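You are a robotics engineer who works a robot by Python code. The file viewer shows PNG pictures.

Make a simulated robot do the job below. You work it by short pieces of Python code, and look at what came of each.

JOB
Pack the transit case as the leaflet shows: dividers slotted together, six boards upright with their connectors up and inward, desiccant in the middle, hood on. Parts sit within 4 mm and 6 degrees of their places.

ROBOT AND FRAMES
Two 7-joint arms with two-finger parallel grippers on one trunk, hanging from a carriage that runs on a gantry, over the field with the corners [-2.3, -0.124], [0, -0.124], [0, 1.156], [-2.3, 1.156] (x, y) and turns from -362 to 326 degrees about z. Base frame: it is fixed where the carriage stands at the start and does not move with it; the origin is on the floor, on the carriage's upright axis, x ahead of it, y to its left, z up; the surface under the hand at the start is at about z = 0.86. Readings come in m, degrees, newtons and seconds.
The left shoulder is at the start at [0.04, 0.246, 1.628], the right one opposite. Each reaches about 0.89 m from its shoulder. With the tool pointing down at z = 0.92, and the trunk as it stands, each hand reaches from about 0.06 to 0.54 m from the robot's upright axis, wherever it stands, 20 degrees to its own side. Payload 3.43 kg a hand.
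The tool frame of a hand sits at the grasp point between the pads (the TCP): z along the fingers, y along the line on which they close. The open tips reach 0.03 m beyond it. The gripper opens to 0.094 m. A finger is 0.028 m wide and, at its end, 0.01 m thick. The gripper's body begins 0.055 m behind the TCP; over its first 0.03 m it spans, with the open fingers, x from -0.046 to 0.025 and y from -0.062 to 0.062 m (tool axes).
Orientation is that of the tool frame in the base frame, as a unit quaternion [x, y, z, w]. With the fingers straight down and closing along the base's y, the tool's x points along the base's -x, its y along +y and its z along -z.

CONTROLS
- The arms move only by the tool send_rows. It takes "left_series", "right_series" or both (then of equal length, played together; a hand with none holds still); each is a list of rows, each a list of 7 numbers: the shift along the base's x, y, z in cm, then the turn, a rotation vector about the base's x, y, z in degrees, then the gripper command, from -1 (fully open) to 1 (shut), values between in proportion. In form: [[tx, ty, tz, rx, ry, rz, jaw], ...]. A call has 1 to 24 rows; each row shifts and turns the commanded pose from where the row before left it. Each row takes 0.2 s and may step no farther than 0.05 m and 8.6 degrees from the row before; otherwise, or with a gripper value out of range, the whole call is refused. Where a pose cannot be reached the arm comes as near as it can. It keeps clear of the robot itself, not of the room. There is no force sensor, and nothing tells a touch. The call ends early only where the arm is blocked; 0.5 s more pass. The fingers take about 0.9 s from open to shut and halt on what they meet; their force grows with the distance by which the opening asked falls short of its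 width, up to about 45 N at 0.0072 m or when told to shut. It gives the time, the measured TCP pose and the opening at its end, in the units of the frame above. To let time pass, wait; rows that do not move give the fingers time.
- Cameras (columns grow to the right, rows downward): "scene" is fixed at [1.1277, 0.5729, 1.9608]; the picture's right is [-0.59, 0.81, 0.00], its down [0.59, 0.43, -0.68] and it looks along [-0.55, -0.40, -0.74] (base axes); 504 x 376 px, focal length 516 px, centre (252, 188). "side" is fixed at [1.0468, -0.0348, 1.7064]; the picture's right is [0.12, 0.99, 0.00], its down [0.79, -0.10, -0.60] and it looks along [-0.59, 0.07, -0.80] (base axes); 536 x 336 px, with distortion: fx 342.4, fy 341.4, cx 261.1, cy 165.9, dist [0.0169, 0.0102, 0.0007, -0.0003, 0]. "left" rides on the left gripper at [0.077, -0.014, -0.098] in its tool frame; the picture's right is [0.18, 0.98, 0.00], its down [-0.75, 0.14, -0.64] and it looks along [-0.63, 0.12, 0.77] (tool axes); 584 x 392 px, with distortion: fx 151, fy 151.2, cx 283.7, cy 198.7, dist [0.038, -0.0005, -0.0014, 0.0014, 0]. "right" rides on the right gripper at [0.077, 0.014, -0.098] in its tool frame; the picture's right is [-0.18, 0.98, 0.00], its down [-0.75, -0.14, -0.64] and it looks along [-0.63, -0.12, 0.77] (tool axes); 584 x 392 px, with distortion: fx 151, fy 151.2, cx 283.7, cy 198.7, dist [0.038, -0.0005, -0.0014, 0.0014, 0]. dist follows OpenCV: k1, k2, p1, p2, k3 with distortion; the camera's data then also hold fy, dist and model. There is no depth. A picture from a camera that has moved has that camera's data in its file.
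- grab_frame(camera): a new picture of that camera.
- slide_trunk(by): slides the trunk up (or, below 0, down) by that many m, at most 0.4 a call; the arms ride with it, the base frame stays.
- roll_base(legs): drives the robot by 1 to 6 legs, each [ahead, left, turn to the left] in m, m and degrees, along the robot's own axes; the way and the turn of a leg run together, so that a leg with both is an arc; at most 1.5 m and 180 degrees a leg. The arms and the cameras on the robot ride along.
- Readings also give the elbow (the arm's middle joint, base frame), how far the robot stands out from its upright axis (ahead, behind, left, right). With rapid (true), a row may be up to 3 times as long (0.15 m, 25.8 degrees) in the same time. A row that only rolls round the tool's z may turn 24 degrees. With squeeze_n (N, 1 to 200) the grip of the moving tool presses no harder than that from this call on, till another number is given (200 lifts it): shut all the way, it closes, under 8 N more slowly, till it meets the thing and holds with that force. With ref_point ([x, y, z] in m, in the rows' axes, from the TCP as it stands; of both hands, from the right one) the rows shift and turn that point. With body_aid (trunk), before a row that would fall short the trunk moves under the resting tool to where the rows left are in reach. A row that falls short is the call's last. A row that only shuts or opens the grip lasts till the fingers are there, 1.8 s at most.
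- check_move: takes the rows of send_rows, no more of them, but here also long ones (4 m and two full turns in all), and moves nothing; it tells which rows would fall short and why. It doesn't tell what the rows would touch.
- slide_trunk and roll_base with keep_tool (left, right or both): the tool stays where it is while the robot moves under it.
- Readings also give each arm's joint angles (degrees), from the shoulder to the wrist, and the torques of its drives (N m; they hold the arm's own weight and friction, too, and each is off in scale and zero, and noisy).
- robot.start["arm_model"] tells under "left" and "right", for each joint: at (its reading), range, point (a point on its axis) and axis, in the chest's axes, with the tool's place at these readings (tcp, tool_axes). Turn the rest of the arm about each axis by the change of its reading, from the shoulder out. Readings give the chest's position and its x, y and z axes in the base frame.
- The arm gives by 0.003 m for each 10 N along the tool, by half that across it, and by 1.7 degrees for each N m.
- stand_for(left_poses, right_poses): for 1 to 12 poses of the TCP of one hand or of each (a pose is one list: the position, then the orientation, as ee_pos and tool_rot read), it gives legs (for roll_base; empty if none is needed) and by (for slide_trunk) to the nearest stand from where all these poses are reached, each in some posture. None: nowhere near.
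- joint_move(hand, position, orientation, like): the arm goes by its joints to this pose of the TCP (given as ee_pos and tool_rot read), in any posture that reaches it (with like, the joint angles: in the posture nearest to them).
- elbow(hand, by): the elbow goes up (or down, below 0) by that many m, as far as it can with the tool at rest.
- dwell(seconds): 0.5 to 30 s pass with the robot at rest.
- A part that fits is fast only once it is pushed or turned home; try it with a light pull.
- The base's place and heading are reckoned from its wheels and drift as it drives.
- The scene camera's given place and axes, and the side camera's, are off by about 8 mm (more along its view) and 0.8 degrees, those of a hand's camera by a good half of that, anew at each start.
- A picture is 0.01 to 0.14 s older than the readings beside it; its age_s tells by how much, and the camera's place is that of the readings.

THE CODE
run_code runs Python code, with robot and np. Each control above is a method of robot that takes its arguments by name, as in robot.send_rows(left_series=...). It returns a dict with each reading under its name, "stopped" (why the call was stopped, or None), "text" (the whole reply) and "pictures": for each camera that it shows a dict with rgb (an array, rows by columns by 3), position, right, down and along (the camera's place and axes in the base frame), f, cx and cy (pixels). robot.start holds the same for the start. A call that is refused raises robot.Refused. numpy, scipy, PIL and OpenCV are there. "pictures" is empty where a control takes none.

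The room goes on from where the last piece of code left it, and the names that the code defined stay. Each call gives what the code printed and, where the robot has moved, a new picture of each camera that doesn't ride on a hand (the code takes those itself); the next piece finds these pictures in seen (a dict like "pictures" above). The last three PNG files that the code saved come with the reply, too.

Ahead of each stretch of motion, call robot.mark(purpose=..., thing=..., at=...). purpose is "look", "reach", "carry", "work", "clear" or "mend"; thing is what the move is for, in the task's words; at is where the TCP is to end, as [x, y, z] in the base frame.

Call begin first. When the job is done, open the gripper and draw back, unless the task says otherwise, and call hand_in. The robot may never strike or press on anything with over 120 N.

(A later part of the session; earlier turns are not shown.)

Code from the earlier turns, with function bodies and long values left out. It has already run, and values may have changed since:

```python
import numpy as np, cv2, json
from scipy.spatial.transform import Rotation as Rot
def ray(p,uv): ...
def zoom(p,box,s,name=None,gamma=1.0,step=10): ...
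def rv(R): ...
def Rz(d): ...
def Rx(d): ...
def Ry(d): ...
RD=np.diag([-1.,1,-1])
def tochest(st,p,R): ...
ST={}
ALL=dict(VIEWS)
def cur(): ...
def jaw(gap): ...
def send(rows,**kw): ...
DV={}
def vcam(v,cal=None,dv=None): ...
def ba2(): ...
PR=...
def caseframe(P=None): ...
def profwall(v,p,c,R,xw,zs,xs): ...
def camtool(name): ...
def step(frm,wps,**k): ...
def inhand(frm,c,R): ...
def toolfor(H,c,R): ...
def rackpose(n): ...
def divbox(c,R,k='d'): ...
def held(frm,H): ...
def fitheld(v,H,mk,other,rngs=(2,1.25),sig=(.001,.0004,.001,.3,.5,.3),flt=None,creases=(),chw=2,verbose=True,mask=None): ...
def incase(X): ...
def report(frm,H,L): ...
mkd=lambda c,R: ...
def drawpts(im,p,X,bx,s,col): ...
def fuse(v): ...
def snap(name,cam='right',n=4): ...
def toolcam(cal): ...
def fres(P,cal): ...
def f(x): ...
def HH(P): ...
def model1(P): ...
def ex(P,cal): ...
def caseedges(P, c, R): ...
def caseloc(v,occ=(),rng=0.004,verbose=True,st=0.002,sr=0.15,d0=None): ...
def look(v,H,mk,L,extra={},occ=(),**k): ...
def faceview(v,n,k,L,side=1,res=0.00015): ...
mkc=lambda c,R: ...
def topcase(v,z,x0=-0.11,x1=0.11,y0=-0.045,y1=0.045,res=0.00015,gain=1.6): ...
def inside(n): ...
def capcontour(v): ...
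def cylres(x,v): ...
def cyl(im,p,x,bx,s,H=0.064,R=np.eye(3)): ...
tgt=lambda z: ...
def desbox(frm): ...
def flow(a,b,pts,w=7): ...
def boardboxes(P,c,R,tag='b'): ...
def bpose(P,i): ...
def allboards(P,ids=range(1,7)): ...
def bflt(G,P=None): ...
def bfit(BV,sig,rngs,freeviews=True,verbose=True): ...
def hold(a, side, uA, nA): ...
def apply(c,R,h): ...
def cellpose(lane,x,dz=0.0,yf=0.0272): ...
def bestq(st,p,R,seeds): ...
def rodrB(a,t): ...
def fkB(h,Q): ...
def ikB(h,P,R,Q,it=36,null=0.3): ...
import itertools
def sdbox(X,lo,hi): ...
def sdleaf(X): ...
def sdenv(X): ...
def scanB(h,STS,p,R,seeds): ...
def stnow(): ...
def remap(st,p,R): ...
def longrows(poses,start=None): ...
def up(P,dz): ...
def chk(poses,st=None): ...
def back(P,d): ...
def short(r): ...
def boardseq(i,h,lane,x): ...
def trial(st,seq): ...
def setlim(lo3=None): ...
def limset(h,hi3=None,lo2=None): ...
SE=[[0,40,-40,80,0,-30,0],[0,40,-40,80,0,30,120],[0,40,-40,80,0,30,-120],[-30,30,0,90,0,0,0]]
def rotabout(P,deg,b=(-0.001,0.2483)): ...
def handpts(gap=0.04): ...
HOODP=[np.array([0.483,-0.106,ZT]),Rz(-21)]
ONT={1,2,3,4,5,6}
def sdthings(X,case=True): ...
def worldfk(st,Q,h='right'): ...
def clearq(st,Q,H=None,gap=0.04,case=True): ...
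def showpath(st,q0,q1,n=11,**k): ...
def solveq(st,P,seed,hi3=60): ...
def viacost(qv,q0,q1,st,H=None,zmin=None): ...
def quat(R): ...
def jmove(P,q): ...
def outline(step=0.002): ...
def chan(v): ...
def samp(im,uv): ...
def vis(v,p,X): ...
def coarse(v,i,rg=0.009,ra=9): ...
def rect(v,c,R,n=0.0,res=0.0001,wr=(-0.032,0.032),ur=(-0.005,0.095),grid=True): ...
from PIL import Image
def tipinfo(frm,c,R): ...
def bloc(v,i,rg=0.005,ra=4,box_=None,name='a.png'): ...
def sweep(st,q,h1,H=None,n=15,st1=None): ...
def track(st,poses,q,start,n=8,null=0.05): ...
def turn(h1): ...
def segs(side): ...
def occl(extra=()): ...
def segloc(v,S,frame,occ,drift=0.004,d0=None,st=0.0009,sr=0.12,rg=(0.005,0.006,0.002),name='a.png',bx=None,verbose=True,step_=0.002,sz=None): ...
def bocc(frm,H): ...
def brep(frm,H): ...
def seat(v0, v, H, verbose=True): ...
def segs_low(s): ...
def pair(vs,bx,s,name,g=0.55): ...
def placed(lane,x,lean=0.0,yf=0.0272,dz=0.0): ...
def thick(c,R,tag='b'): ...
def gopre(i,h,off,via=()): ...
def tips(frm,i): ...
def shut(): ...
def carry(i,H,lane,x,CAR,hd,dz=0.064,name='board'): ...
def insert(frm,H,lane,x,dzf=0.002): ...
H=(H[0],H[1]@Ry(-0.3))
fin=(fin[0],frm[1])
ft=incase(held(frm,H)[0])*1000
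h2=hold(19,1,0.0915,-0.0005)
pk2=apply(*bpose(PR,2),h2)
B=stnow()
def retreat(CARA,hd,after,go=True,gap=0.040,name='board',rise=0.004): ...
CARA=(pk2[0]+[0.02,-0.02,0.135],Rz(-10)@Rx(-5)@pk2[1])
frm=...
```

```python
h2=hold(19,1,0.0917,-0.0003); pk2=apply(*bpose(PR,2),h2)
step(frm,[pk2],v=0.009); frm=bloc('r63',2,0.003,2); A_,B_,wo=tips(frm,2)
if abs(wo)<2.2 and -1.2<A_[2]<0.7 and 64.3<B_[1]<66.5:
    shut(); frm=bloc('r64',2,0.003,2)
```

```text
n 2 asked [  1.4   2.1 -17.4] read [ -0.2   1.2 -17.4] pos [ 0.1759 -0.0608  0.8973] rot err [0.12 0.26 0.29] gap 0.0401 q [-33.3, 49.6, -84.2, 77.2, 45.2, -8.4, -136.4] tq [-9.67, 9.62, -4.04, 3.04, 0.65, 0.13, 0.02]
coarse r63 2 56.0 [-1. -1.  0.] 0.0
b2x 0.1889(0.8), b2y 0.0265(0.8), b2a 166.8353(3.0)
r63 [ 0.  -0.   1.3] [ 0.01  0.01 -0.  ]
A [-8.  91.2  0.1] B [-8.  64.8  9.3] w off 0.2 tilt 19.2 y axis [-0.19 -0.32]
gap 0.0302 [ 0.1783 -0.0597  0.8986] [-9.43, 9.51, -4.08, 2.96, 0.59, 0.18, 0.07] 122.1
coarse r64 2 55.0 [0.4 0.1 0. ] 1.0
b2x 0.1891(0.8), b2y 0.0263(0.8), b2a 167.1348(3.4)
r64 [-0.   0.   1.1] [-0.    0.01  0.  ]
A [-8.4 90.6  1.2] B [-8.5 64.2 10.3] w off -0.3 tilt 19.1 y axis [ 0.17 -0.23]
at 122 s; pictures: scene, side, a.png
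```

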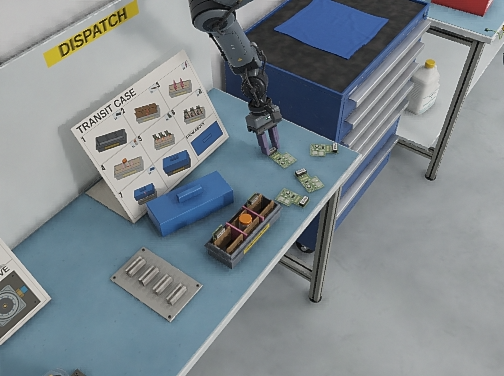

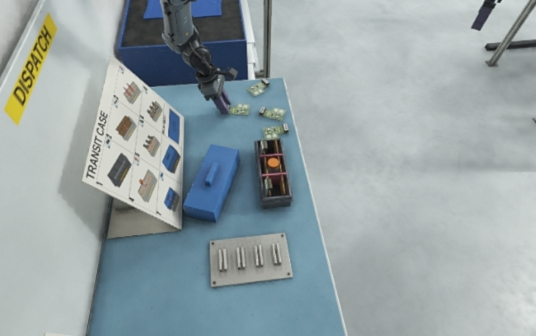

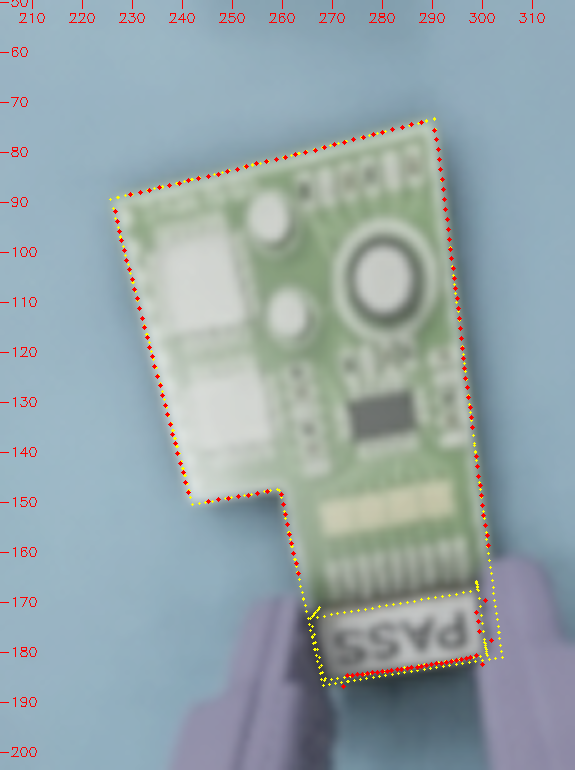

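```python
def lift_(i,H,lane,x,CAR,hd,v0,vn,name='board',go=True):
    p0,R0=cur(); A=stnow(); ONT.discard(i); w=rv(CAR[1]@R0.T); fr=lambda f:Rot.from_rotvec(w*f).as_matrix()@R0
    lift=[(p0+[0,0,0.022]+0.03*(CAR[0]-p0),R0),(p0+(CAR[0]-p0)*[0.45,0.45,0.68],fr(0.45)),CAR]
    hov=toolfor(H,*cellpose(lane,x,0.064,0.028)); plc=toolfor(H,*cellpose(lane,x)); B=(A[0],A[1],hd,A[3])
    c=short(chk(lift+[remap(B,*P) for P in(up(hov,0.03),hov,plc,up(plc,-0.006))])); Q=track(A,lift,ST['right_joint angles'],(p0,R0))
    sw=sweep(A,Q[-1],hd,H)[0]; print(c,np.round(Q[-1]),'lift',np.round(np.min(list(clearq(A,Q,H)[0].values()),0)*1000)[::3],'sweep',sw)
    if c!='OK' or sw.min()<25 or not go: return None
    robot.mark(purpose='carry',thing=name,at=plc[0].tolist())
    step((p0,R0),lift,v=0.035,w=7); snap(vn); H2=seat(v0,vn,H)
    return H2 if np.degrees(np.linalg.norm(rv(H2[1]@H[1].T)))<3 else None
def tohover(H,lane,x,dz=0.064,drift=np.zeros(3)):
    hov=toolfor(H,*cellpose(lane,x,dz,0.0278)); plc=toolfor(H,*cellpose(lane,x)); hov=(hov[0]-drift,hov[1])
    p,R=cur(); w=rv(hov[1]@R.T); fr=lambda f:Rot.from_rotvec(w*f).as_matrix()@R
    m1=(p+0.7*(hov[0]-p),fr(0.75)); m1[0][2]=max(m1[0][2],hov[0][2]+0.045); m2=(hov[0]+[0,-0.002*lane,0.027],fr(0.99))
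    wps=[m1,m2,hov]; c=short(chk(wps+[plc])); Q=track(stnow(),wps,ST['right_joint angles'],(p,R)); print(c,np.round(np.min(list(clearq(stnow(),Q,H)[0].values()),0)*1000))
    if c!='OK': return False
    step((p,R),wps,v=0.035,w=8); return True
H=inhand(frm,*bpose(PR,2)); p0,R0=cur()
H2=lift_(2,H,-1,0.0,(p0+[0.04,-0.02,0.16],Rz(-12)@Rx(-8)@R0),104,'r64','r65','board 3')
if H2 is not None and not turn(104)['stopped'] and tohover(H,-1,0.0,drift=np.array([0.001,-0.003,0])):
    snap('r66'); H2=seat('r64','r66',H)
    frm=segloc('r66',segs(1),caseframe(),occl(bocc(camtool('r66'),H)),d0=DV['r57']); brep(frm,H); brep(frm,H2)
```

```text
OK [ -38.   74.  -92.  114.   58.  -23. -136.] lift [ -2.   8.  18.  34.  63.  91. 109. 119. 119.] sweep [119 101  88  78  71  66  63  65  67  71  76  78  86 100 117]
n 6 asked [ 40. -20. 160.] read [ 38.2 -19.5 159.6] pos [ 0.2165 -0.0792  1.0582] rot err [ 0.26 -0.14  0.18] gap 0.0302 q [-43.3, 74.0, -85.7, 114.2, 56.8, -22.2, -137.2] tq [-7.61, 9.48, -5.3, 3.54, 0.44, 0.15, 0.08]
seat change mm [-0.06 -0.03  0.3 ] deg [ 0.18 -0.41  0.01] rms 0.22
None t 126.7 [0.0031, 0.2492, 103.8] [-0.0007, 0.2491, 1.5888] [0.3914 0.2201 1.0582]
OK [116. 105.  98.  93.  80.  69.  50.  30.  17.  13.  12.  10.   9.   8.   6.   6.   5.   2.  -2.  -5.  -8. -12. -15. -18. -22.]
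n 13 asked [  91.6 -144.7  -41.9] read [  92.4 -146.4  -39.4] pos [0.4838 0.0737 1.0188] rot err [-0.14  0.02  0.14] gap 0.0302 q [-17.1, 57.7, -76.5, 70.1, -64.3, 2.7, -77.3] tq [-6.5, 13.9, -2.65, 1.32, -1.91, 0.12, 0.13]
seat change mm [-0.01 -0.19  0.43] deg [ 0.46 -0.31 -0.04] rms 0.38
r66 dv [ 0.7 -4.  -0.7] [-0.11  0.16 -0.52] sd [0.3 0.3 0.3] good 185/240 res [('nl', 0.3), ('fl', 1.1), ('nl', -0.4), ('fl', 0.3), ('fl', 0.2), ('ct', 0.2), ('ct', -0.4), ('ct', 0.2), ('ct', 0.0), ('cv', 1.1), ('ct', -0.3), ('ct', -0.5), ('ct', 0.1), ('ct', 0.1), ('cv', 0.2), ('de', 0.6), ('rim', 0.4)]
foot corners, top (case mm) [[24.3, -30.4, 68.1], [-28.1, -29.9, 68.3], [-1.6, -29.9, 152.2]]
foot corners, top (case mm) [[24.3, -30.7, 68.0], [-28.1, -29.9, 68.2], [-1.6, -29.4, 152.1]]
at 130 s; pictures: scene, side, a.png
```

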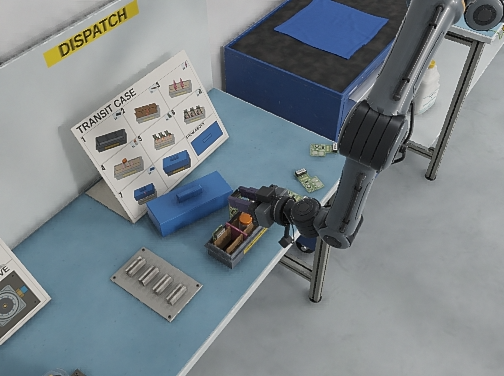

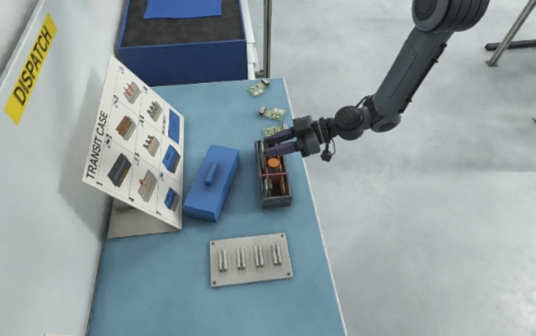

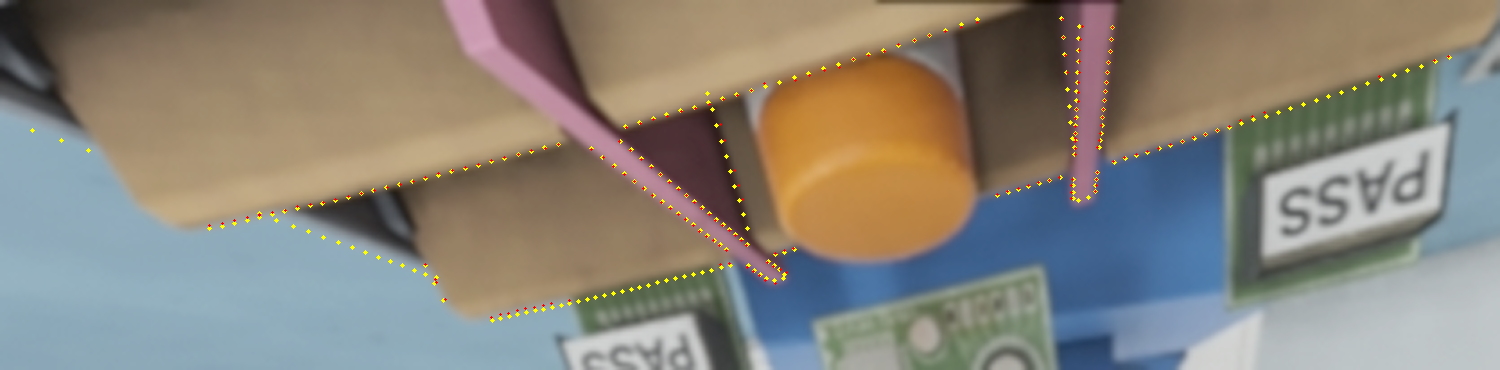

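```python
H=(H[0],H[1]@Ry(-0.25))
insert(frm,H,-1,0.0,0.0035); snap('r67')
frm=segloc('r67',segs_low(1),caseframe(),[],drift=0.001,d0=DV['r66'],rg=(0.003,0.003,0.002),step_=0.001,bx=(60,90,480,220)); brep(frm,H)
def fingerlow(frm,gap):
    P=[frm[0]+frm[1]@[x,s*gap/2,0.03] for s in(-1,1) for x in(-0.014,0.014)]; print('tip corners (case mm)',np.round(incase(P)*1000,1).tolist())
fingerlow(frm,0.0302)
```

```text
n 7 asked [  1.2   2.9 -62.1] read [  2.3   2.6 -62.9] pos [0.4861 0.0763 0.9559] rot err [ 0.15 -0.26  0.48] gap 0.0302 q [-11.2, 43.9, -81.2, 45.5, -65.4, 7.1, -86.3] tq [-4.73, 12.55, -2.36, -0.69, -1.98, 0.04, 0.03]
r67 dv [ 0.4 -3.7 -0.4] [-0.15  0.17 -0.37] sd [0.2 0.1 0.2] good 369/388 res [('cend', -0.0), ('cend', -0.3), ('cend', 0.5), ('cend', 0.3), ('nl', 0.4), ('nl', 0.1), ('nl', 0.3), ('de', -0.2), ('rim', -0.6)]
foot corners, top (case mm) [[28.3, -27.0, 6.0], [-24.1, -27.1, 5.8], [1.8, -27.1, 89.9]]
tip corners (case mm) [[-4.9, -25.9, 96.5], [-4.7, -16.7, 70.0], [25.3, -25.8, 96.7], [25.5, -16.6, 70.2]]
at 132 s; pictures: scene, side, a.png
```

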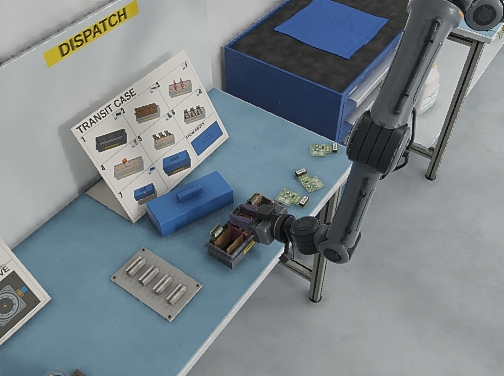

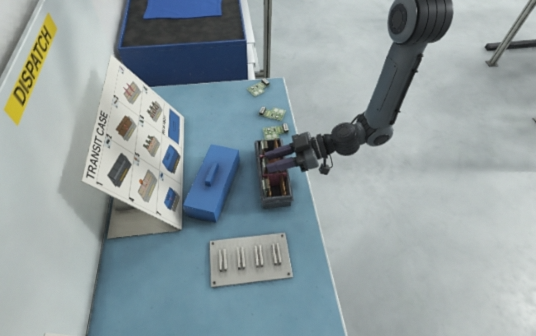

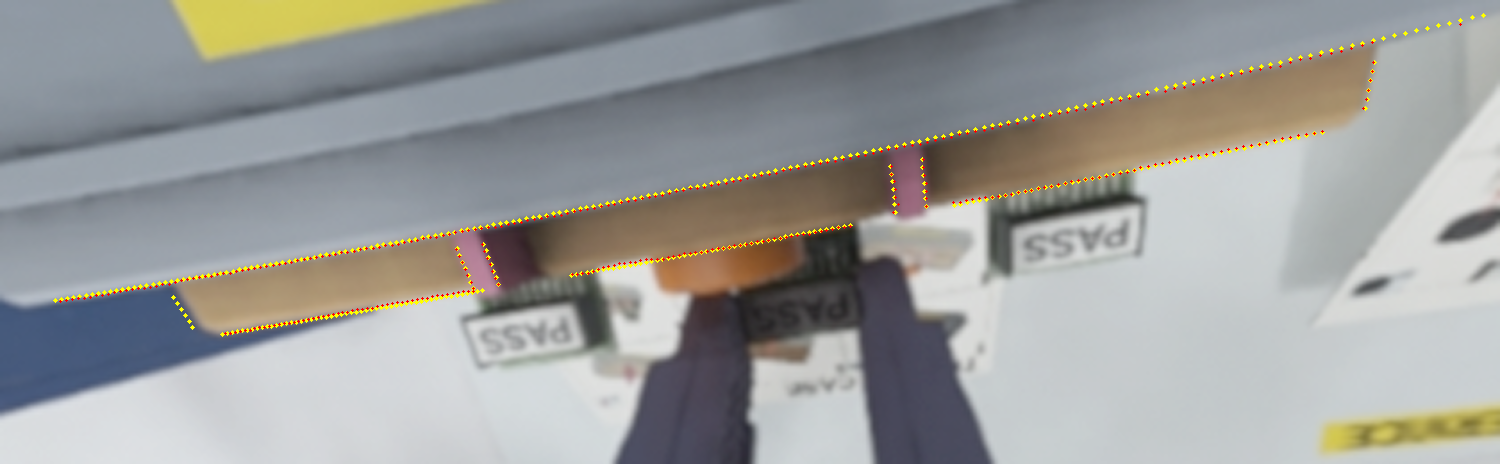

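```python
def oncase_y(v,uv,y):
    p=vcam(v); c,R=caseframe(); o=(p['position']-c)@R; d=ray(p,uv)@R; t=(y-o[1])/d[:,1]; return o+d*t[:,None]
zoom(ALL['r67'],(230,145,310,190),16,'a.png')
im=ALL['r67']['rgb'].astype(float)
for x in(247,250,253,270,273): 
    col=im[160:180,x,0]-im[160:180,x,2]; print(x,np.round(col).astype(int))
print(oncase_y('r67',[(250,171.5),(258,171.6),(272,169.3)],0.014)*1000)
```

```text
247 [ 62  74  87  98 105 110 112 114 114 111  98  74  44  20   6   0   0   0   0   1]
250 [ 68  81  90  97 100 103 106 108 108 104  90  64  35  14   5   2   1   2   2   2]
253 [ 68  79  87  93  95  97  99  99 101  98  88  67  41  20  10   7   6   7   7   7]
270 [83 86 88 91 93 94 94 90 77 57 34 17  8  5  3  1  1  1  1  0]
273 [78 81 82 84 86 86 81 69 50 31 17  8  6  2  3  3  1  1  2  1]
[[-8.9453 14.     66.2528]
 [-3.4372 14.     67.2404]
 [ 6.4868 14.     67.3114]]
at 132 s; pictures: a.png
```

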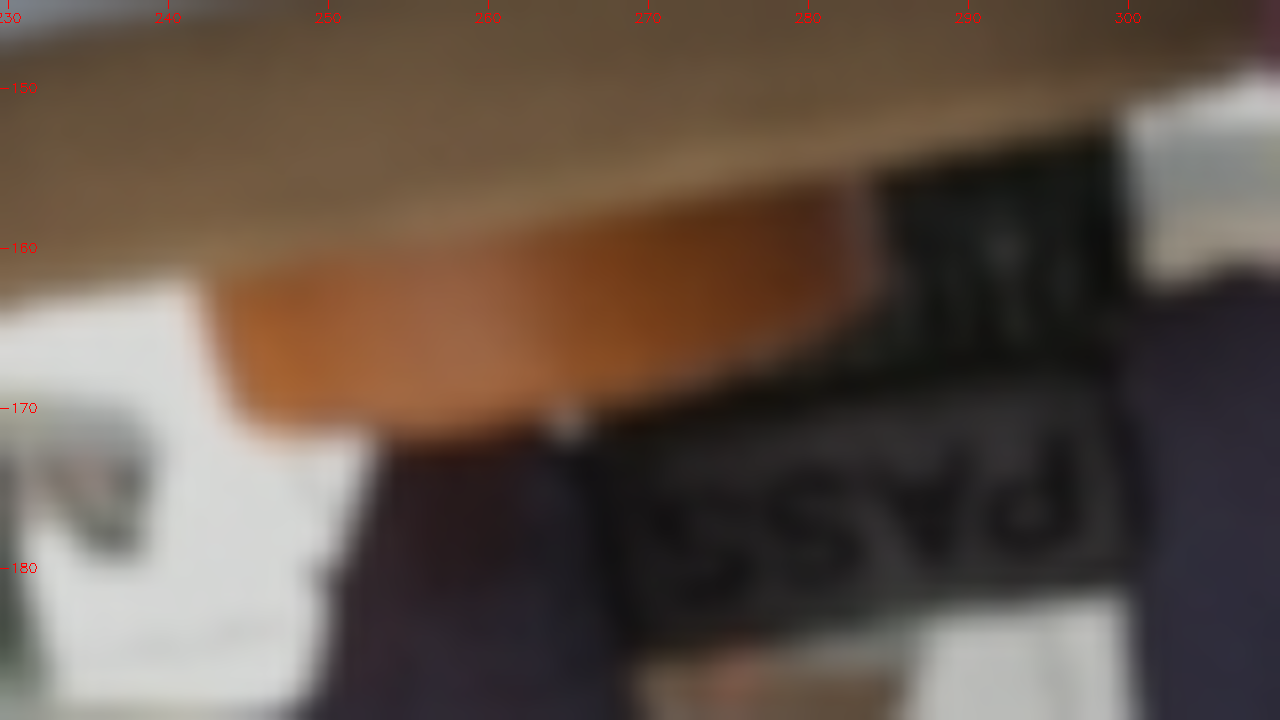

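```python
fin=(frm[0]+[-0.0018,-0.0002,-0.0023],frm[1])
step(frm,[fin]); snap('r68'); frm=segloc('r68',segs_low(1),caseframe(),[],drift=0.0005,d0=DV['r67'],rg=(0.002,0.002,0.0015),step_=0.001,name=None); brep(frm,H); fingerlow(frm,0.0302)
ft=incase(held(frm,H)[0])*1000
if 2.7<ft[2]<4.8 and abs(abs(ft[1])-27.2)<1.4 and abs(ft[0])<2:
    robot.mark(purpose='clear',thing='board 3',at=up(back(cur(),0.035),0.03)[0].tolist())
    r=send([[0,0,0,0,0,0,jaw(0.044)]]); print(ST['right_finger_gap'],r['t']); snap('r69'); pair(['r68','r69'],(235,140,325,205),9,'a.png')
```

```text
n 1 asked [-1.8 -0.2 -2.3] read [-1.1  1.7 -1.3] pos [0.485  0.078  0.9546] rot err [ 0.11 -0.17  0.25] gap 0.0302 q [-10.9, 43.3, -81.5, 44.6, -65.5, 7.3, -86.5] tq [-4.79, 12.93, -1.69, -0.2, -1.97, 0.02, 0.09]
r68 dv [ 1.4 -5.2 -0.3] [-0.18  0.22 -0.35] sd [0.2 0.1 0.2] good 373/388 res [('cend', 0.0), ('cend', -0.3), ('cend', 0.2), ('cend', 0.0), ('nl', 0.6), ('nl', 0.0), ('nl', 0.3), ('de', -0.0), ('rim', -0.4)]
foot corners, top (case mm) [[28.3, -26.9, 4.1], [-24.1, -27.1, 4.0], [1.8, -27.0, 88.0]]
tip corners (case mm) [[-4.9, -25.9, 94.6], [-4.7, -16.7, 68.2], [25.3, -25.8, 94.8], [25.5, -16.6, 68.3]]
at 133 s; pictures: scene, side
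```

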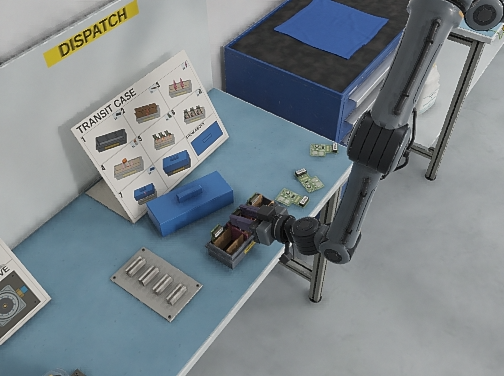

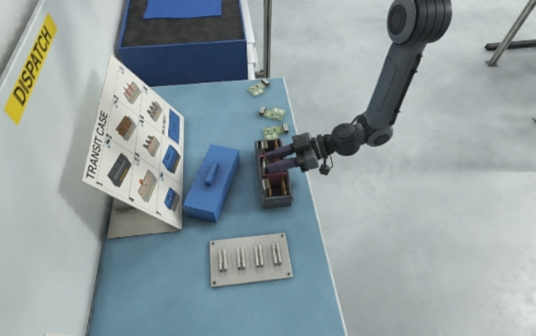

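```python
fin=(frm[0]+[-0.0017,0,-0.0003],frm[1])
step(frm,[fin]); snap('r69'); frm=segloc('r69',segs_low(1),caseframe(),[],drift=0.0005,d0=DV['r67'],rg=(0.002,0.002,0.0015),step_=0.001,name=None); brep(frm,H); fingerlow(frm,0.0302)
ft=incase(held(frm,H)[0])*1000
if 2.7<ft[2]<4.8 and abs(abs(ft[1])-27.2)<1.4 and abs(ft[0])<1.8:
    robot.mark(purpose='clear',thing='board 3',at=up(back(cur(),0.035),0.03)[0].tolist())
    r=send([[0,0,0,0,0,0,jaw(0.044)]]); print(ST['right_finger_gap'],r['t']); snap('r70'); pair(['r69','r70'],(235,140,325,205),9,'a.png')
```

```text
n 1 asked [-1.7  0.  -0.3] read [-2.4  0.4 -1.1] pos [0.4826 0.0784 0.9535] rot err [ 0.05 -0.13  0.39] gap 0.0302 q [-10.9, 43.5, -81.3, 45.2, -65.5, 7.0, -86.1] tq [-5.58, 12.8, -2.0, -0.33, -1.95, 0.06, 0.06]
r69 dv [ 2.6 -5.2  0.1] [-0.19  0.17 -0.39] sd [0.2 0.1 0.2] good 374/388 res [('cend', 0.1), ('cend', -0.2), ('cend', -0.3), ('cend', -0.0), ('nl', 0.4), ('nl', 0.0), ('nl', 0.4), ('de', 0.1), ('rim', -0.4)]
foot corners, top (case mm) [[27.2, -27.1, 4.3], [-25.3, -27.3, 4.1], [0.7, -27.1, 88.2]]
tip corners (case mm) [[-6.0, -25.9, 94.7], [-5.8, -16.8, 68.3], [24.2, -25.8, 94.9], [24.4, -16.7, 68.5]]
0.044 133.8
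at 134 s; pictures: scene, side, a.png
```

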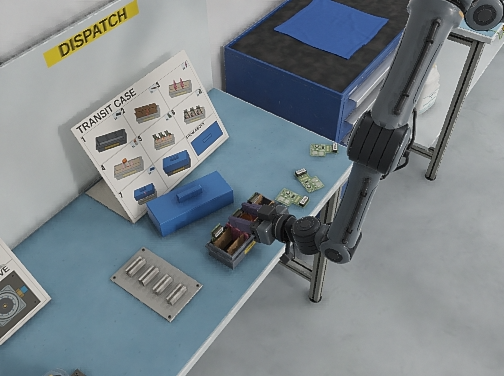

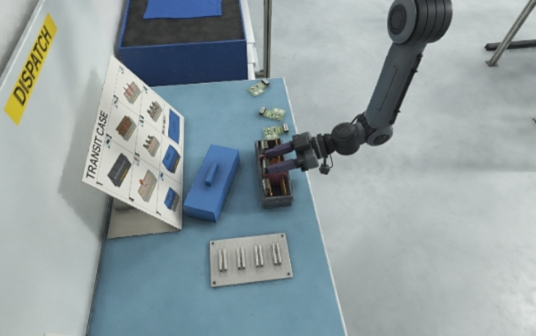

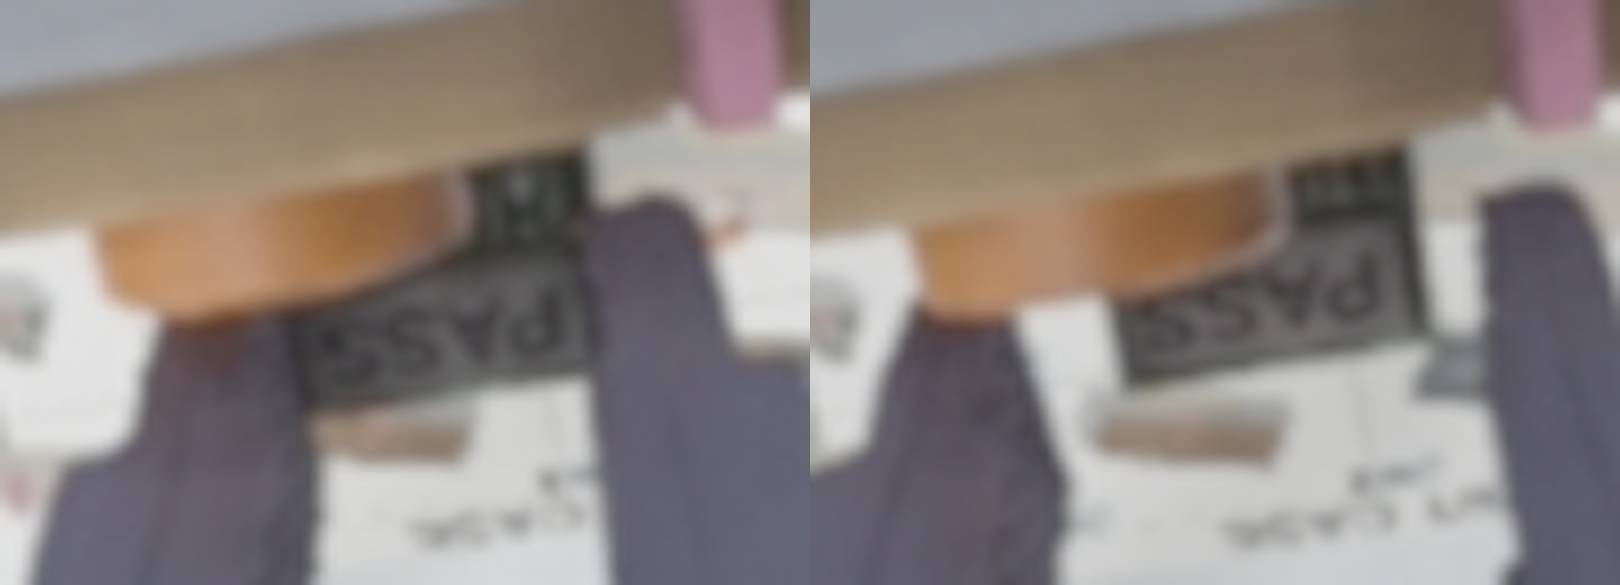

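```python
import linecache
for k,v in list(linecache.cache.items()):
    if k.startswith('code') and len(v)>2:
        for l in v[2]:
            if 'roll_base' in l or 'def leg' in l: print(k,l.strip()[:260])
h5=hold(76,1,0.0738,0.0015); h4=hold(59,1,0.0745,0.0015); h6=hold(58,1,0.0745,0.0015)
pk5=apply(*bpose(PR,5),h5); B=stnow()
for P in(pk5,up(back(pk5,0.02),0.02),up(pk5,0.12)):
    limset('right',60,-15); s,q=scanB('right',[B],*P,SE); limset('right'); print(np.round(q[0]),s,{k:int(v[0]*1000) for k,v in clearq(B,q[0])[0].items() if v[0]<0.05})
PO3={'p4':apply(*bpose(PR,4),h4),'p6':apply(*bpose(PR,6),h6),'qa':apply(*cellpose(1,-0.068),h4),'qb':apply(*cellpose(1,0.068),h4),'qm':apply(*cellpose(1,0),h5)}
for k in list(PO3): PO3[k+'h']=up(PO3[k],0.09)
PO3['hood']=(np.array([0.483,-0.106,0.957]),Rz(-21)@RD); PO3['hood2']=(np.array([0.475,0.066,1.06]),RD); PO3['hood3']=(np.array([0.475,0.066,0.995]),RD)
XS=[0,-0.05,-0.1]; YS=[0.25,0.31,0.37,0.43]; HS=[10,20,30,40,50,60]; ZS=[1.53,1.588,1.625]
STS=np.array(list(itertools.product(XS,YS,HS,ZS))); sh=(len(XS),len(YS),len(HS),len(ZS)); limset('right',60,-15)
M4={k:scanB('right',STS,p,R,SE+[[-7,11,-84,43,53,-95,-44]])[0].reshape(sh) for k,(p,R) in PO3.items()}; limset('right')
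print(list(M4)); tot=np.min([M4[k] for k in M4],0)
for i,j,l,z in np.dstack(np.unravel_index(np.argsort(-tot.ravel()),tot.shape))[0][:12]: print(XS[i],YS[j],HS[l],ZS[z],[int(M4[k][i,j,l,z]) for k in M4])
```

```text
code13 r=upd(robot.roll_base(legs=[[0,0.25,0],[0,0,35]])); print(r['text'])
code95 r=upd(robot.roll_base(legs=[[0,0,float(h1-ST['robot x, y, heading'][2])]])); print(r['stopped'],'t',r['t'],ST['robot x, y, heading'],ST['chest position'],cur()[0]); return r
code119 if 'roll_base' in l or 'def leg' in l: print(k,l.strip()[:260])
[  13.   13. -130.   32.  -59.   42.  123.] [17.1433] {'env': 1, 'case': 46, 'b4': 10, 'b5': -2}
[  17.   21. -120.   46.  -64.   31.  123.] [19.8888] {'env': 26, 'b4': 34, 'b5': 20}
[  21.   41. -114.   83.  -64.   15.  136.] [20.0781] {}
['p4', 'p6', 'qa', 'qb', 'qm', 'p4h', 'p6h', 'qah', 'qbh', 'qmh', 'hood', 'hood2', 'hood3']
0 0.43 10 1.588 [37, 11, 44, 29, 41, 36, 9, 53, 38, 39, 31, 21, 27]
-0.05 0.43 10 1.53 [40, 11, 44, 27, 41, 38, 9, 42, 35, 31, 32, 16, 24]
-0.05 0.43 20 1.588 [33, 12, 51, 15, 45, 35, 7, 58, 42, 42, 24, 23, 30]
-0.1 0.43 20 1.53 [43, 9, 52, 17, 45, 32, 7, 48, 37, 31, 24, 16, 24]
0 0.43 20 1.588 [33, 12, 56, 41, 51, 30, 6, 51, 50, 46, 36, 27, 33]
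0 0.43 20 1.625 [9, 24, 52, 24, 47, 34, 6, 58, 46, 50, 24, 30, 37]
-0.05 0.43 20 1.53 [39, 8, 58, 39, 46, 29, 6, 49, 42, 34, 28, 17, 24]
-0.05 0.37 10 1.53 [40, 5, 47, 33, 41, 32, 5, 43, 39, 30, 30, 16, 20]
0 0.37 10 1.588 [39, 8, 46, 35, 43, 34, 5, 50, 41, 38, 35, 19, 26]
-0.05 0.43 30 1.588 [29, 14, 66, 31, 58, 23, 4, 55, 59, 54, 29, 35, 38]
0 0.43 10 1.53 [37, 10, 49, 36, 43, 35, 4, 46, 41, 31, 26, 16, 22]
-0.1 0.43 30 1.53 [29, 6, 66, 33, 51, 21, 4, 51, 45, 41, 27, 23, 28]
at 134 s; pictures: none, as the robot has not moved
```

```python
PO3['p6h']=up(PO3['p6'],0.05)
XS=[0,-0.06]; YS=[0.43,0.48,0.53,0.58]; HS=[-10,0,10,20,30,40]; ZS=[1.48,1.53,1.588]
STS=np.array(list(itertools.product(XS,YS,HS,ZS))); sh=(len(XS),len(YS),len(HS),len(ZS)); limset('right',60,-15)
S5=SE+[[-7,11,-84,43,53,-95,-44],[-20,10,0,70,40,-60,0]]
R4={k:scanB('right',STS,p,R,S5) for k,(p,R) in PO3.items()}; limset('right'); M4={k:v[0].reshape(sh) for k,v in R4.items()}
print(list(M4)); tot=np.min([M4[k] for k in M4],0)
for n,(i,j,l,z) in enumerate(np.dstack(np.unravel_index(np.argsort(-tot.ravel()),tot.shape))[0][:10]):
    print(XS[i],YS[j],HS[l],ZS[z],[int(M4[k][i,j,l,z]) for k in M4])
    if n<2:
        for k in M4: print('    ',k,np.round(R4[k][1].reshape(*sh,7)[i,j,l,z]).astype(int))
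```

```text
['p4', 'p6', 'qa', 'qb', 'qm', 'p4h', 'p6h', 'qah', 'qbh', 'qmh', 'hood', 'hood2', 'hood3']
0 0.43 0 1.53 [39, 13, 39, 28, 38, 29, 12, 40, 33, 30, 35, 17, 20]
     p4 [  12   60 -103   65   39   42 -132]
     p6 [ -47    0  -24   79   70    1 -132]
     qa [  57   59 -107   75  -32   23   20]
     qb [  61   32 -113   31  -38   46   17]
     qm [  64   48 -109   70  -43    9   25]
     p4h [  11   78  -96   91   27   38 -143]
     p6h [ -53    2  -25   93   72    0 -138]
     qah [  62   69 -100   90  -43   19   21]
     qbh [  74   46 -113   58  -43   37   22]
     qmh [  73   57 -106   85  -53    6   28]
     hood [ 25  27  17  42 -48 -69  39]
     hood2 [ 69  53 -95  84 -66 -11 120]
     hood3 [ 55  48 -83  74 -64 -16 110]
0 0.48 0 1.53 [39, 16, 37, 19, 36, 33, 11, 40, 29, 31, 28, 17, 24]
     p4 [   8   58  -99   54   44   50 -126]
     p6 [ -48    5  -22   81   67   -2 -129]
     qa [  58   59 -110   69  -32   30   16]
     qb [  60   31 -127   22  -21   59   30]
     qm [  65   50 -110   65  -43   14   20]
     p4h [  10   78  -95   83   30   45 -138]
     p6h [ -54    8  -22   95   69   -4 -135]
     qah [  65   70 -104   84  -44   25   16]
     qbh [  74   46 -117   49  -43   45   17]
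     qmh [  74   60 -108   80  -53   10   22]
     hood [ 28  21  32  41  -3 -75 -13]
     hood2 [ 66  57 -91  80 -67  -9 112]
     hood3 [ 16   9  27  71 -58 -89  30]
-0.06 0.43 0 1.48 [36, 12, 38, 17, 35, 29, 11, 34, 29, 26, 32, 16, 18]
0 0.48 -10 1.48 [23, 16, 33, 20, 33, 18, 11, 33, 28, 27, 29, 17, 18]
0 0.43 -10 1.48 [20, 15, 36, 22, 34, 17, 11, 34, 28, 27, 34, 18, 18]
0 0.48 20 1.588 [21, 16, 55, 29, 49, 27, 10, 57, 46, 47, 25, 30, 35]
0 0.43 10 1.588 [37, 11, 44, 29, 41, 36, 10, 53, 38, 39, 31, 21, 27]
-0.06 0.43 10 1.53 [40, 11, 43, 23, 40, 38, 10, 42, 34, 31, 29, 16, 25]
-0.06 0.48 20 1.53 [38, 12, 55, 27, 47, 26, 9, 55, 40, 34, 26, 19, 25]
0 0.43 10 1.53 [37, 10, 49, 36, 43, 35, 9, 46, 41, 31, 26, 16, 22]
at 134 s; pictures: none, as the robot has not moved
```

```python
p,R=cur(); B=stnow(); pk5=apply(*bpose(PR,5),h5); pre5=(pk5[0]+[0.002,0.018,0.028],pk5[1])
qpre,s=solveq(B,pre5,[17,21,-118,46,-64,31,123]); print(np.round(qpre),s)
for off,roll in(([-0.01,0.09,0.075],0),([-0.03,0.11,0.08],25),([-0.04,0.12,0.09],40)):
    r1=up(back((p,R),0.025),0.005); r2=(p+off,R@Rz(roll)); Q=track(B,[r1,r2],ST['right_joint angles'],(p,R)); print(off,np.round(Q[-1]),short(chk([r1,r2])),np.round(np.min(list(clearq(B,Q)[0].values()),0)*1000)[::2])
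    showpath(B,Q[-1],qpre,11)
```

```text
[  18.   23. -122.   48.  -62.   32.  125.] 21.725217799657045
[-0.01, 0.09, 0.075] [ -2.  62. -83.  75. -72.   6. -73.] OK [-20. -17. -14. -11.  -7.   8.  24.  43.  64.]
tcp [[0.473, 0.169, 1.028], [0.451, 0.158, 1.015], [0.43, 0.15, 1.003], [0.41, 0.145, 0.992], [0.391, 0.142, 0.981], [0.373, 0.141, 0.97], [0.356, 0.143, 0.959], [0.34, 0.148, 0.948], [0.325, 0.155, 0.938], [0.309, 0.166, 0.927], [0.294, 0.179, 0.916]]
env [140 120 102  88  74  66  52  45  38  33  30]
case [64 43 25 13  6  4  4  8 17 33 54]
b4 [233 207 186 160 138 123 110  99  77  52  36]
b5 [178 152 129 112  89  71  56  45  36  29  22]
[-0.03, 0.11, 0.08] [ -2.  62. -79.  78. -76.   4. -45.] OK [-20. -17. -14. -11.  -7.   6.  24.  49.  75.]
tcp [[0.453, 0.188, 1.033], [0.431, 0.175, 1.02], [0.411, 0.164, 1.008], [0.393, 0.156, 0.997], [0.375, 0.15, 0.986], [0.36, 0.147, 0.975], [0.345, 0.147, 0.963], [0.332, 0.15, 0.952], [0.319, 0.156, 0.94], [0.306, 0.166, 0.928], [0.294, 0.179, 0.916]]
env [134 118 104  92  83  68  55  50  42  35  30]
case [75 55 38 24 15  8  6 10 21 35 54]
b4 [224 198 172 150 132 118 108  96  74  51  36]
b5 [168 145 126 105  86  71  58  48  39  31  22]
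[-0.04, 0.12, 0.09] [ -3.  63. -76.  82. -78.   4. -28.] OK [-20. -17. -14. -11.  -7.   7.  29.  58.  88.]
tcp [[0.443, 0.198, 1.043], [0.422, 0.183, 1.03], [0.402, 0.171, 1.017], [0.384, 0.16, 1.005], [0.367, 0.153, 0.993], [0.353, 0.148, 0.981], [0.339, 0.147, 0.969], [0.327, 0.149, 0.956], [0.316, 0.155, 0.943], [0.305, 0.165, 0.93], [0.294, 0.179, 0.916]]
env [140 125 112 102  89  70  57  51  46  38  30]
case [88 66 47 31 18 10  7 11 22 36 54]
b4 [225 196 171 150 133 120 109  97  75  52  36]
b5 [173 150 128 108  90  76  63  52  43  32  22]
at 134 s; pictures: scene, side
```

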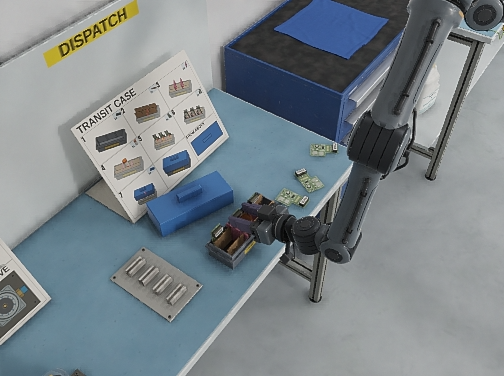

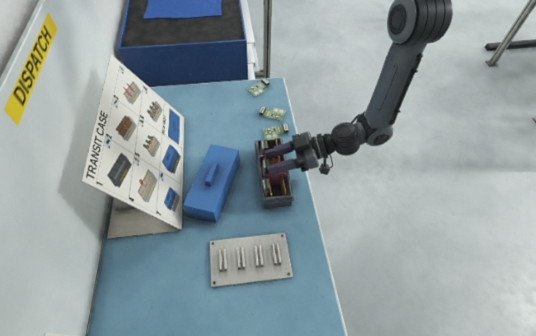

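```python
NEAR=[]
def sdthings(X,case=True):
    c,R=caseframe(); d={'env':sdenv(X)}
    if case:
        Y=(X-c)@R; d['case']=np.minimum.reduce([sdbox(Y,(-0.11,-0.044,0),(0.11,0.044,0.059)),sdbox(Y,(-0.017,-0.017,0),(0.017,0.017,0.068)),sdbox(Y,(-0.097,-0.031,0),(0.097,-0.013,0.087))]+[sdbox(Y,(x-0.027,0.013,0),(x+0.027,0.031,0.087)) for x in NEAR])
    Y=(X-HOODP[0])@HOODP[1]; d['hood']=np.minimum(sdbox(Y,(-0.11,-0.046,0),(0.11,0.046,0.058)),sdbox(Y,(-0.035,-0.009,0),(0.035,0.009,0.08)))
    for i in ONT:
        c,R=bpose(PR,i); Y=(X-c)@R; d['b%d'%i]=np.minimum(sdbox(Y,(-0.0262,0,-0.003),(0.0262,0.0843,0.004)),sdbox(Y,(-0.0233,0.0694,0),(0.0069,0.0808,0.0105)))
    return d
r1=up(back((p,R),0.025),0.005); r2=(p+[-0.045,0.105,0.065],R@Rz(25)); Q=track(B,[r1,r2],ST['right_joint angles'],(p,R)); c=short(chk([r1,r2])); print(np.round(Q[-1]),c,np.round(np.min(list(clearq(B,Q)[0].values()),0)*1000))
pre5=(pk5[0]+[0.003,0.018,0.028],pk5[1]); qpre,s=solveq(B,pre5,qpre); showpath(B,Q[-1],qpre,11)
dm=min(v.min() for v in clearq(B,np.linspace(Q[-1],qpre,21))[0].values()); print(dm)
if c=='OK' and dm>0.015:
    robot.mark(purpose='clear',thing='board 3',at=r2[0].tolist()); step((p,R),[r1,r2],v=0.03,w=8,j=jaw(0.040),jspan=(0.6,1.0))
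    snap('r71'); snap('d56','side'); zoom(ALL['d56'],(245,125,305,215),10,'b.png')
    dm=min(v.min() for v in clearq(stnow(),np.linspace(ST['right_joint angles'],qpre,21))[0].values()); print(dm)
    if dm>0.015:
        robot.mark(purpose='reach',thing='board 4',at=pk5[0].tolist()); jmove(pre5,qpre); frm=bloc('r72',5,0.008,4)
```

```text
[ -2.  58. -79.  76. -76.   4. -44.] OK [-0.  1.  3.  4.  6.  8.  9. 11. 13. 19. 29. 37. 43. 51. 61. 71. 82.]
tcp [[0.438, 0.184, 1.018], [0.418, 0.171, 1.007], [0.399, 0.161, 0.997], [0.382, 0.154, 0.987], [0.366, 0.149, 0.978], [0.352, 0.146, 0.968], [0.339, 0.146, 0.958], [0.327, 0.15, 0.948], [0.316, 0.156, 0.938], [0.305, 0.166, 0.927], [0.295, 0.179, 0.916]]
env [119 105  92  83  76  63  52  46  39  34  30]
case [82 63 47 34 24 17 14 16 24 37 54]
b4 [202 179 155 136 120 108 100  91  71  50  37]
b5 [147 126 110  92  76  62  52  43  36  29  22]
0.013604390681776674
at 134 s; pictures: scene, side
```

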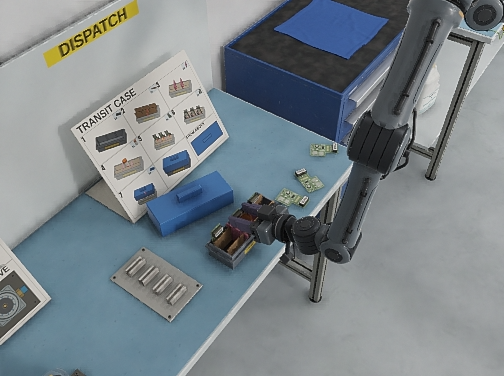

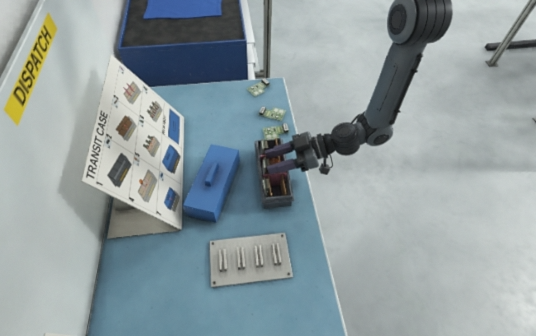

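```python
r2=(p+[-0.045,0.14,0.07],R@Rz(25)); Q=track(B,[r1,r2],ST['right_joint angles'],(p,R)); c=short(chk([r1,r2])); print(np.round(Q[-1]),c)
pre5=(pk5[0]+[0.003,0.024,0.03],pk5[1]); qpre,s=solveq(B,pre5,qpre)
dm=min(v.min() for v in clearq(B,np.linspace(Q[-1],qpre,21))[0].values()); print(dm)
if c=='OK' and dm>0.02:
    robot.mark(purpose='clear',thing='board 3',at=r2[0].tolist()); step((p,R),[r1,r2],v=0.032,w=8,j=jaw(0.040),jspan=(0.6,1.0))
    snap('r71'); snap('d56','side'); zoom(ALL['d56'],(245,125,305,215),10,'b.png')
    dm=min(v.min() for v in clearq(stnow(),np.linspace(ST['right_joint angles'],qpre,21))[0].values()); print(dm)
    if dm>0.018:
        robot.mark(purpose='reach',thing='board 4',at=pk5[0].tolist()); jmove(pre5,qpre); frm=bloc('r72',5,0.008,4)
```

```text
[  2.  59. -80.  75. -80.   5. -45.] OK
0.026926271100600408
n 7 asked [-45. 140.  70.] read [-46.4 138.6  70.5] pos [0.4362 0.2171 1.0239] rot err [ 0.12 -0.08 -0.1 ] gap 0.0402 q [9.0, 59.6, -90.4, 77.3, -75.3, 9.5, -42.1] tq [1.22, 14.44, -0.6, 1.64, -1.92, 0.4, 0.04]
0.025093354546805013
None t 140.0 err [-0.3  0.5  0. ] [ 0.02  0.15 -0.11] q [17.8, 23.5, -118.8, 48.4, -65.1, 29.7, 122.6] chest [0.001, 0.2479, 1.5873] tq [1.95, 4.79, -0.45, 2.58, -1.59, 0.5, 0.02]
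coarse r72 5 30.0 [-0.6  2.   0. ] -1.0
b5x 0.3035(0.9), b5y 0.0642(0.9), b5a 2.1059(5.1)
r72 [-0.  -0.  -0.4] [-0.01 -0.01 -0.  ]
A [-4.4 96.2 30.3] B [-4.3 89.4 57.5] w off 3.8 tilt 76.0 y axis [-0.48  0.09]
at 140 s; pictures: scene, side, b.png, a.png
```

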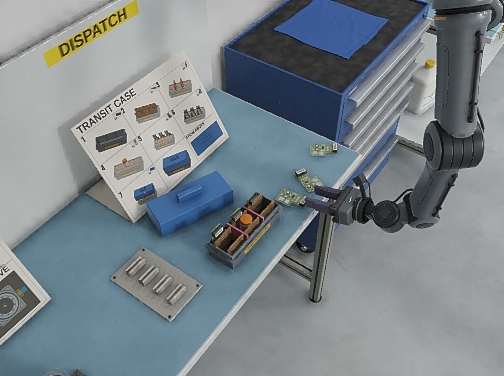

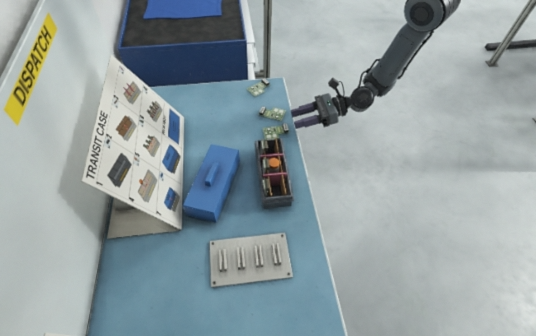

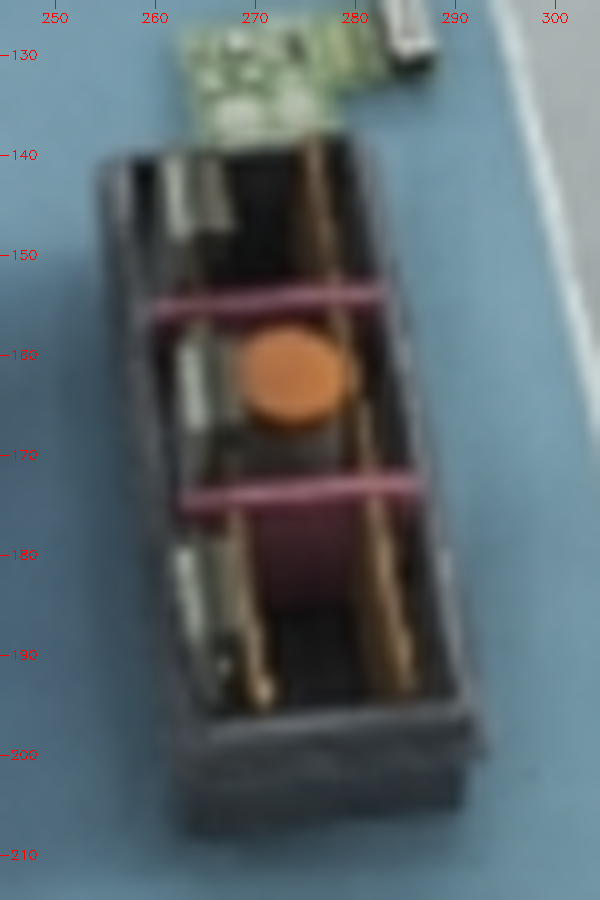

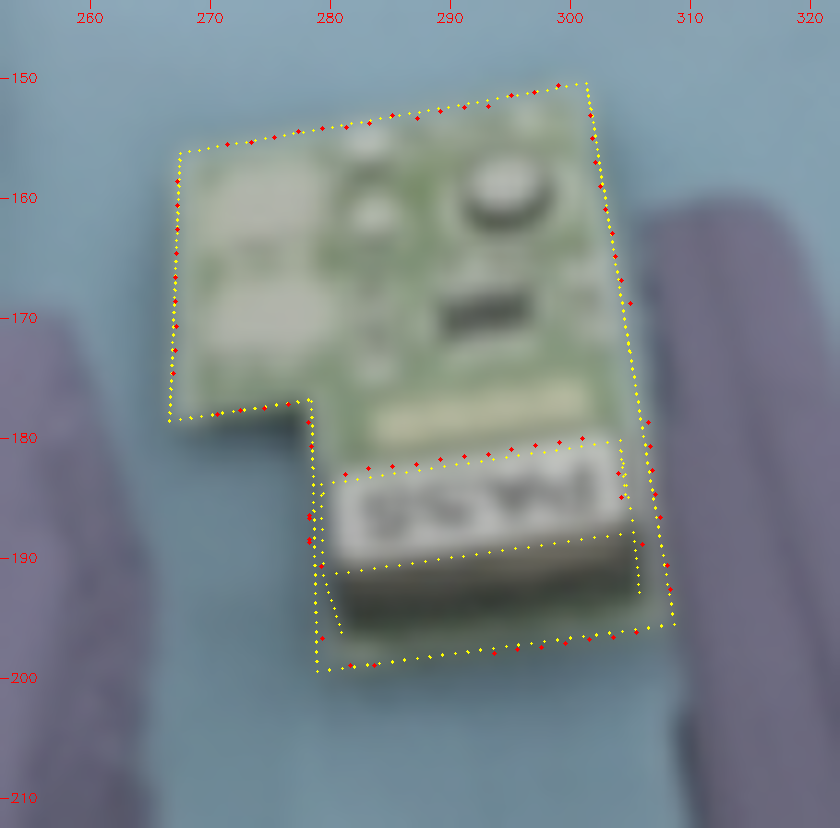

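```python
snap('d57','side'); snap('s57','scene')
pair(['d55','d57'],(248,130,300,212),13,'a.png',0.7); pair(['s54','s57'],(198,185,288,275),9,'b.png',0.8)
Image.fromarray(np.vstack([cv2.resize(ALL[v]['rgb'][:300],None,fx=2.4,fy=2.4,interpolation=cv2.INTER_CUBIC) for v in('r71','r72')])).save('c.png')
```

```text
at 140 s; pictures: a.png, b.png, c.png
```

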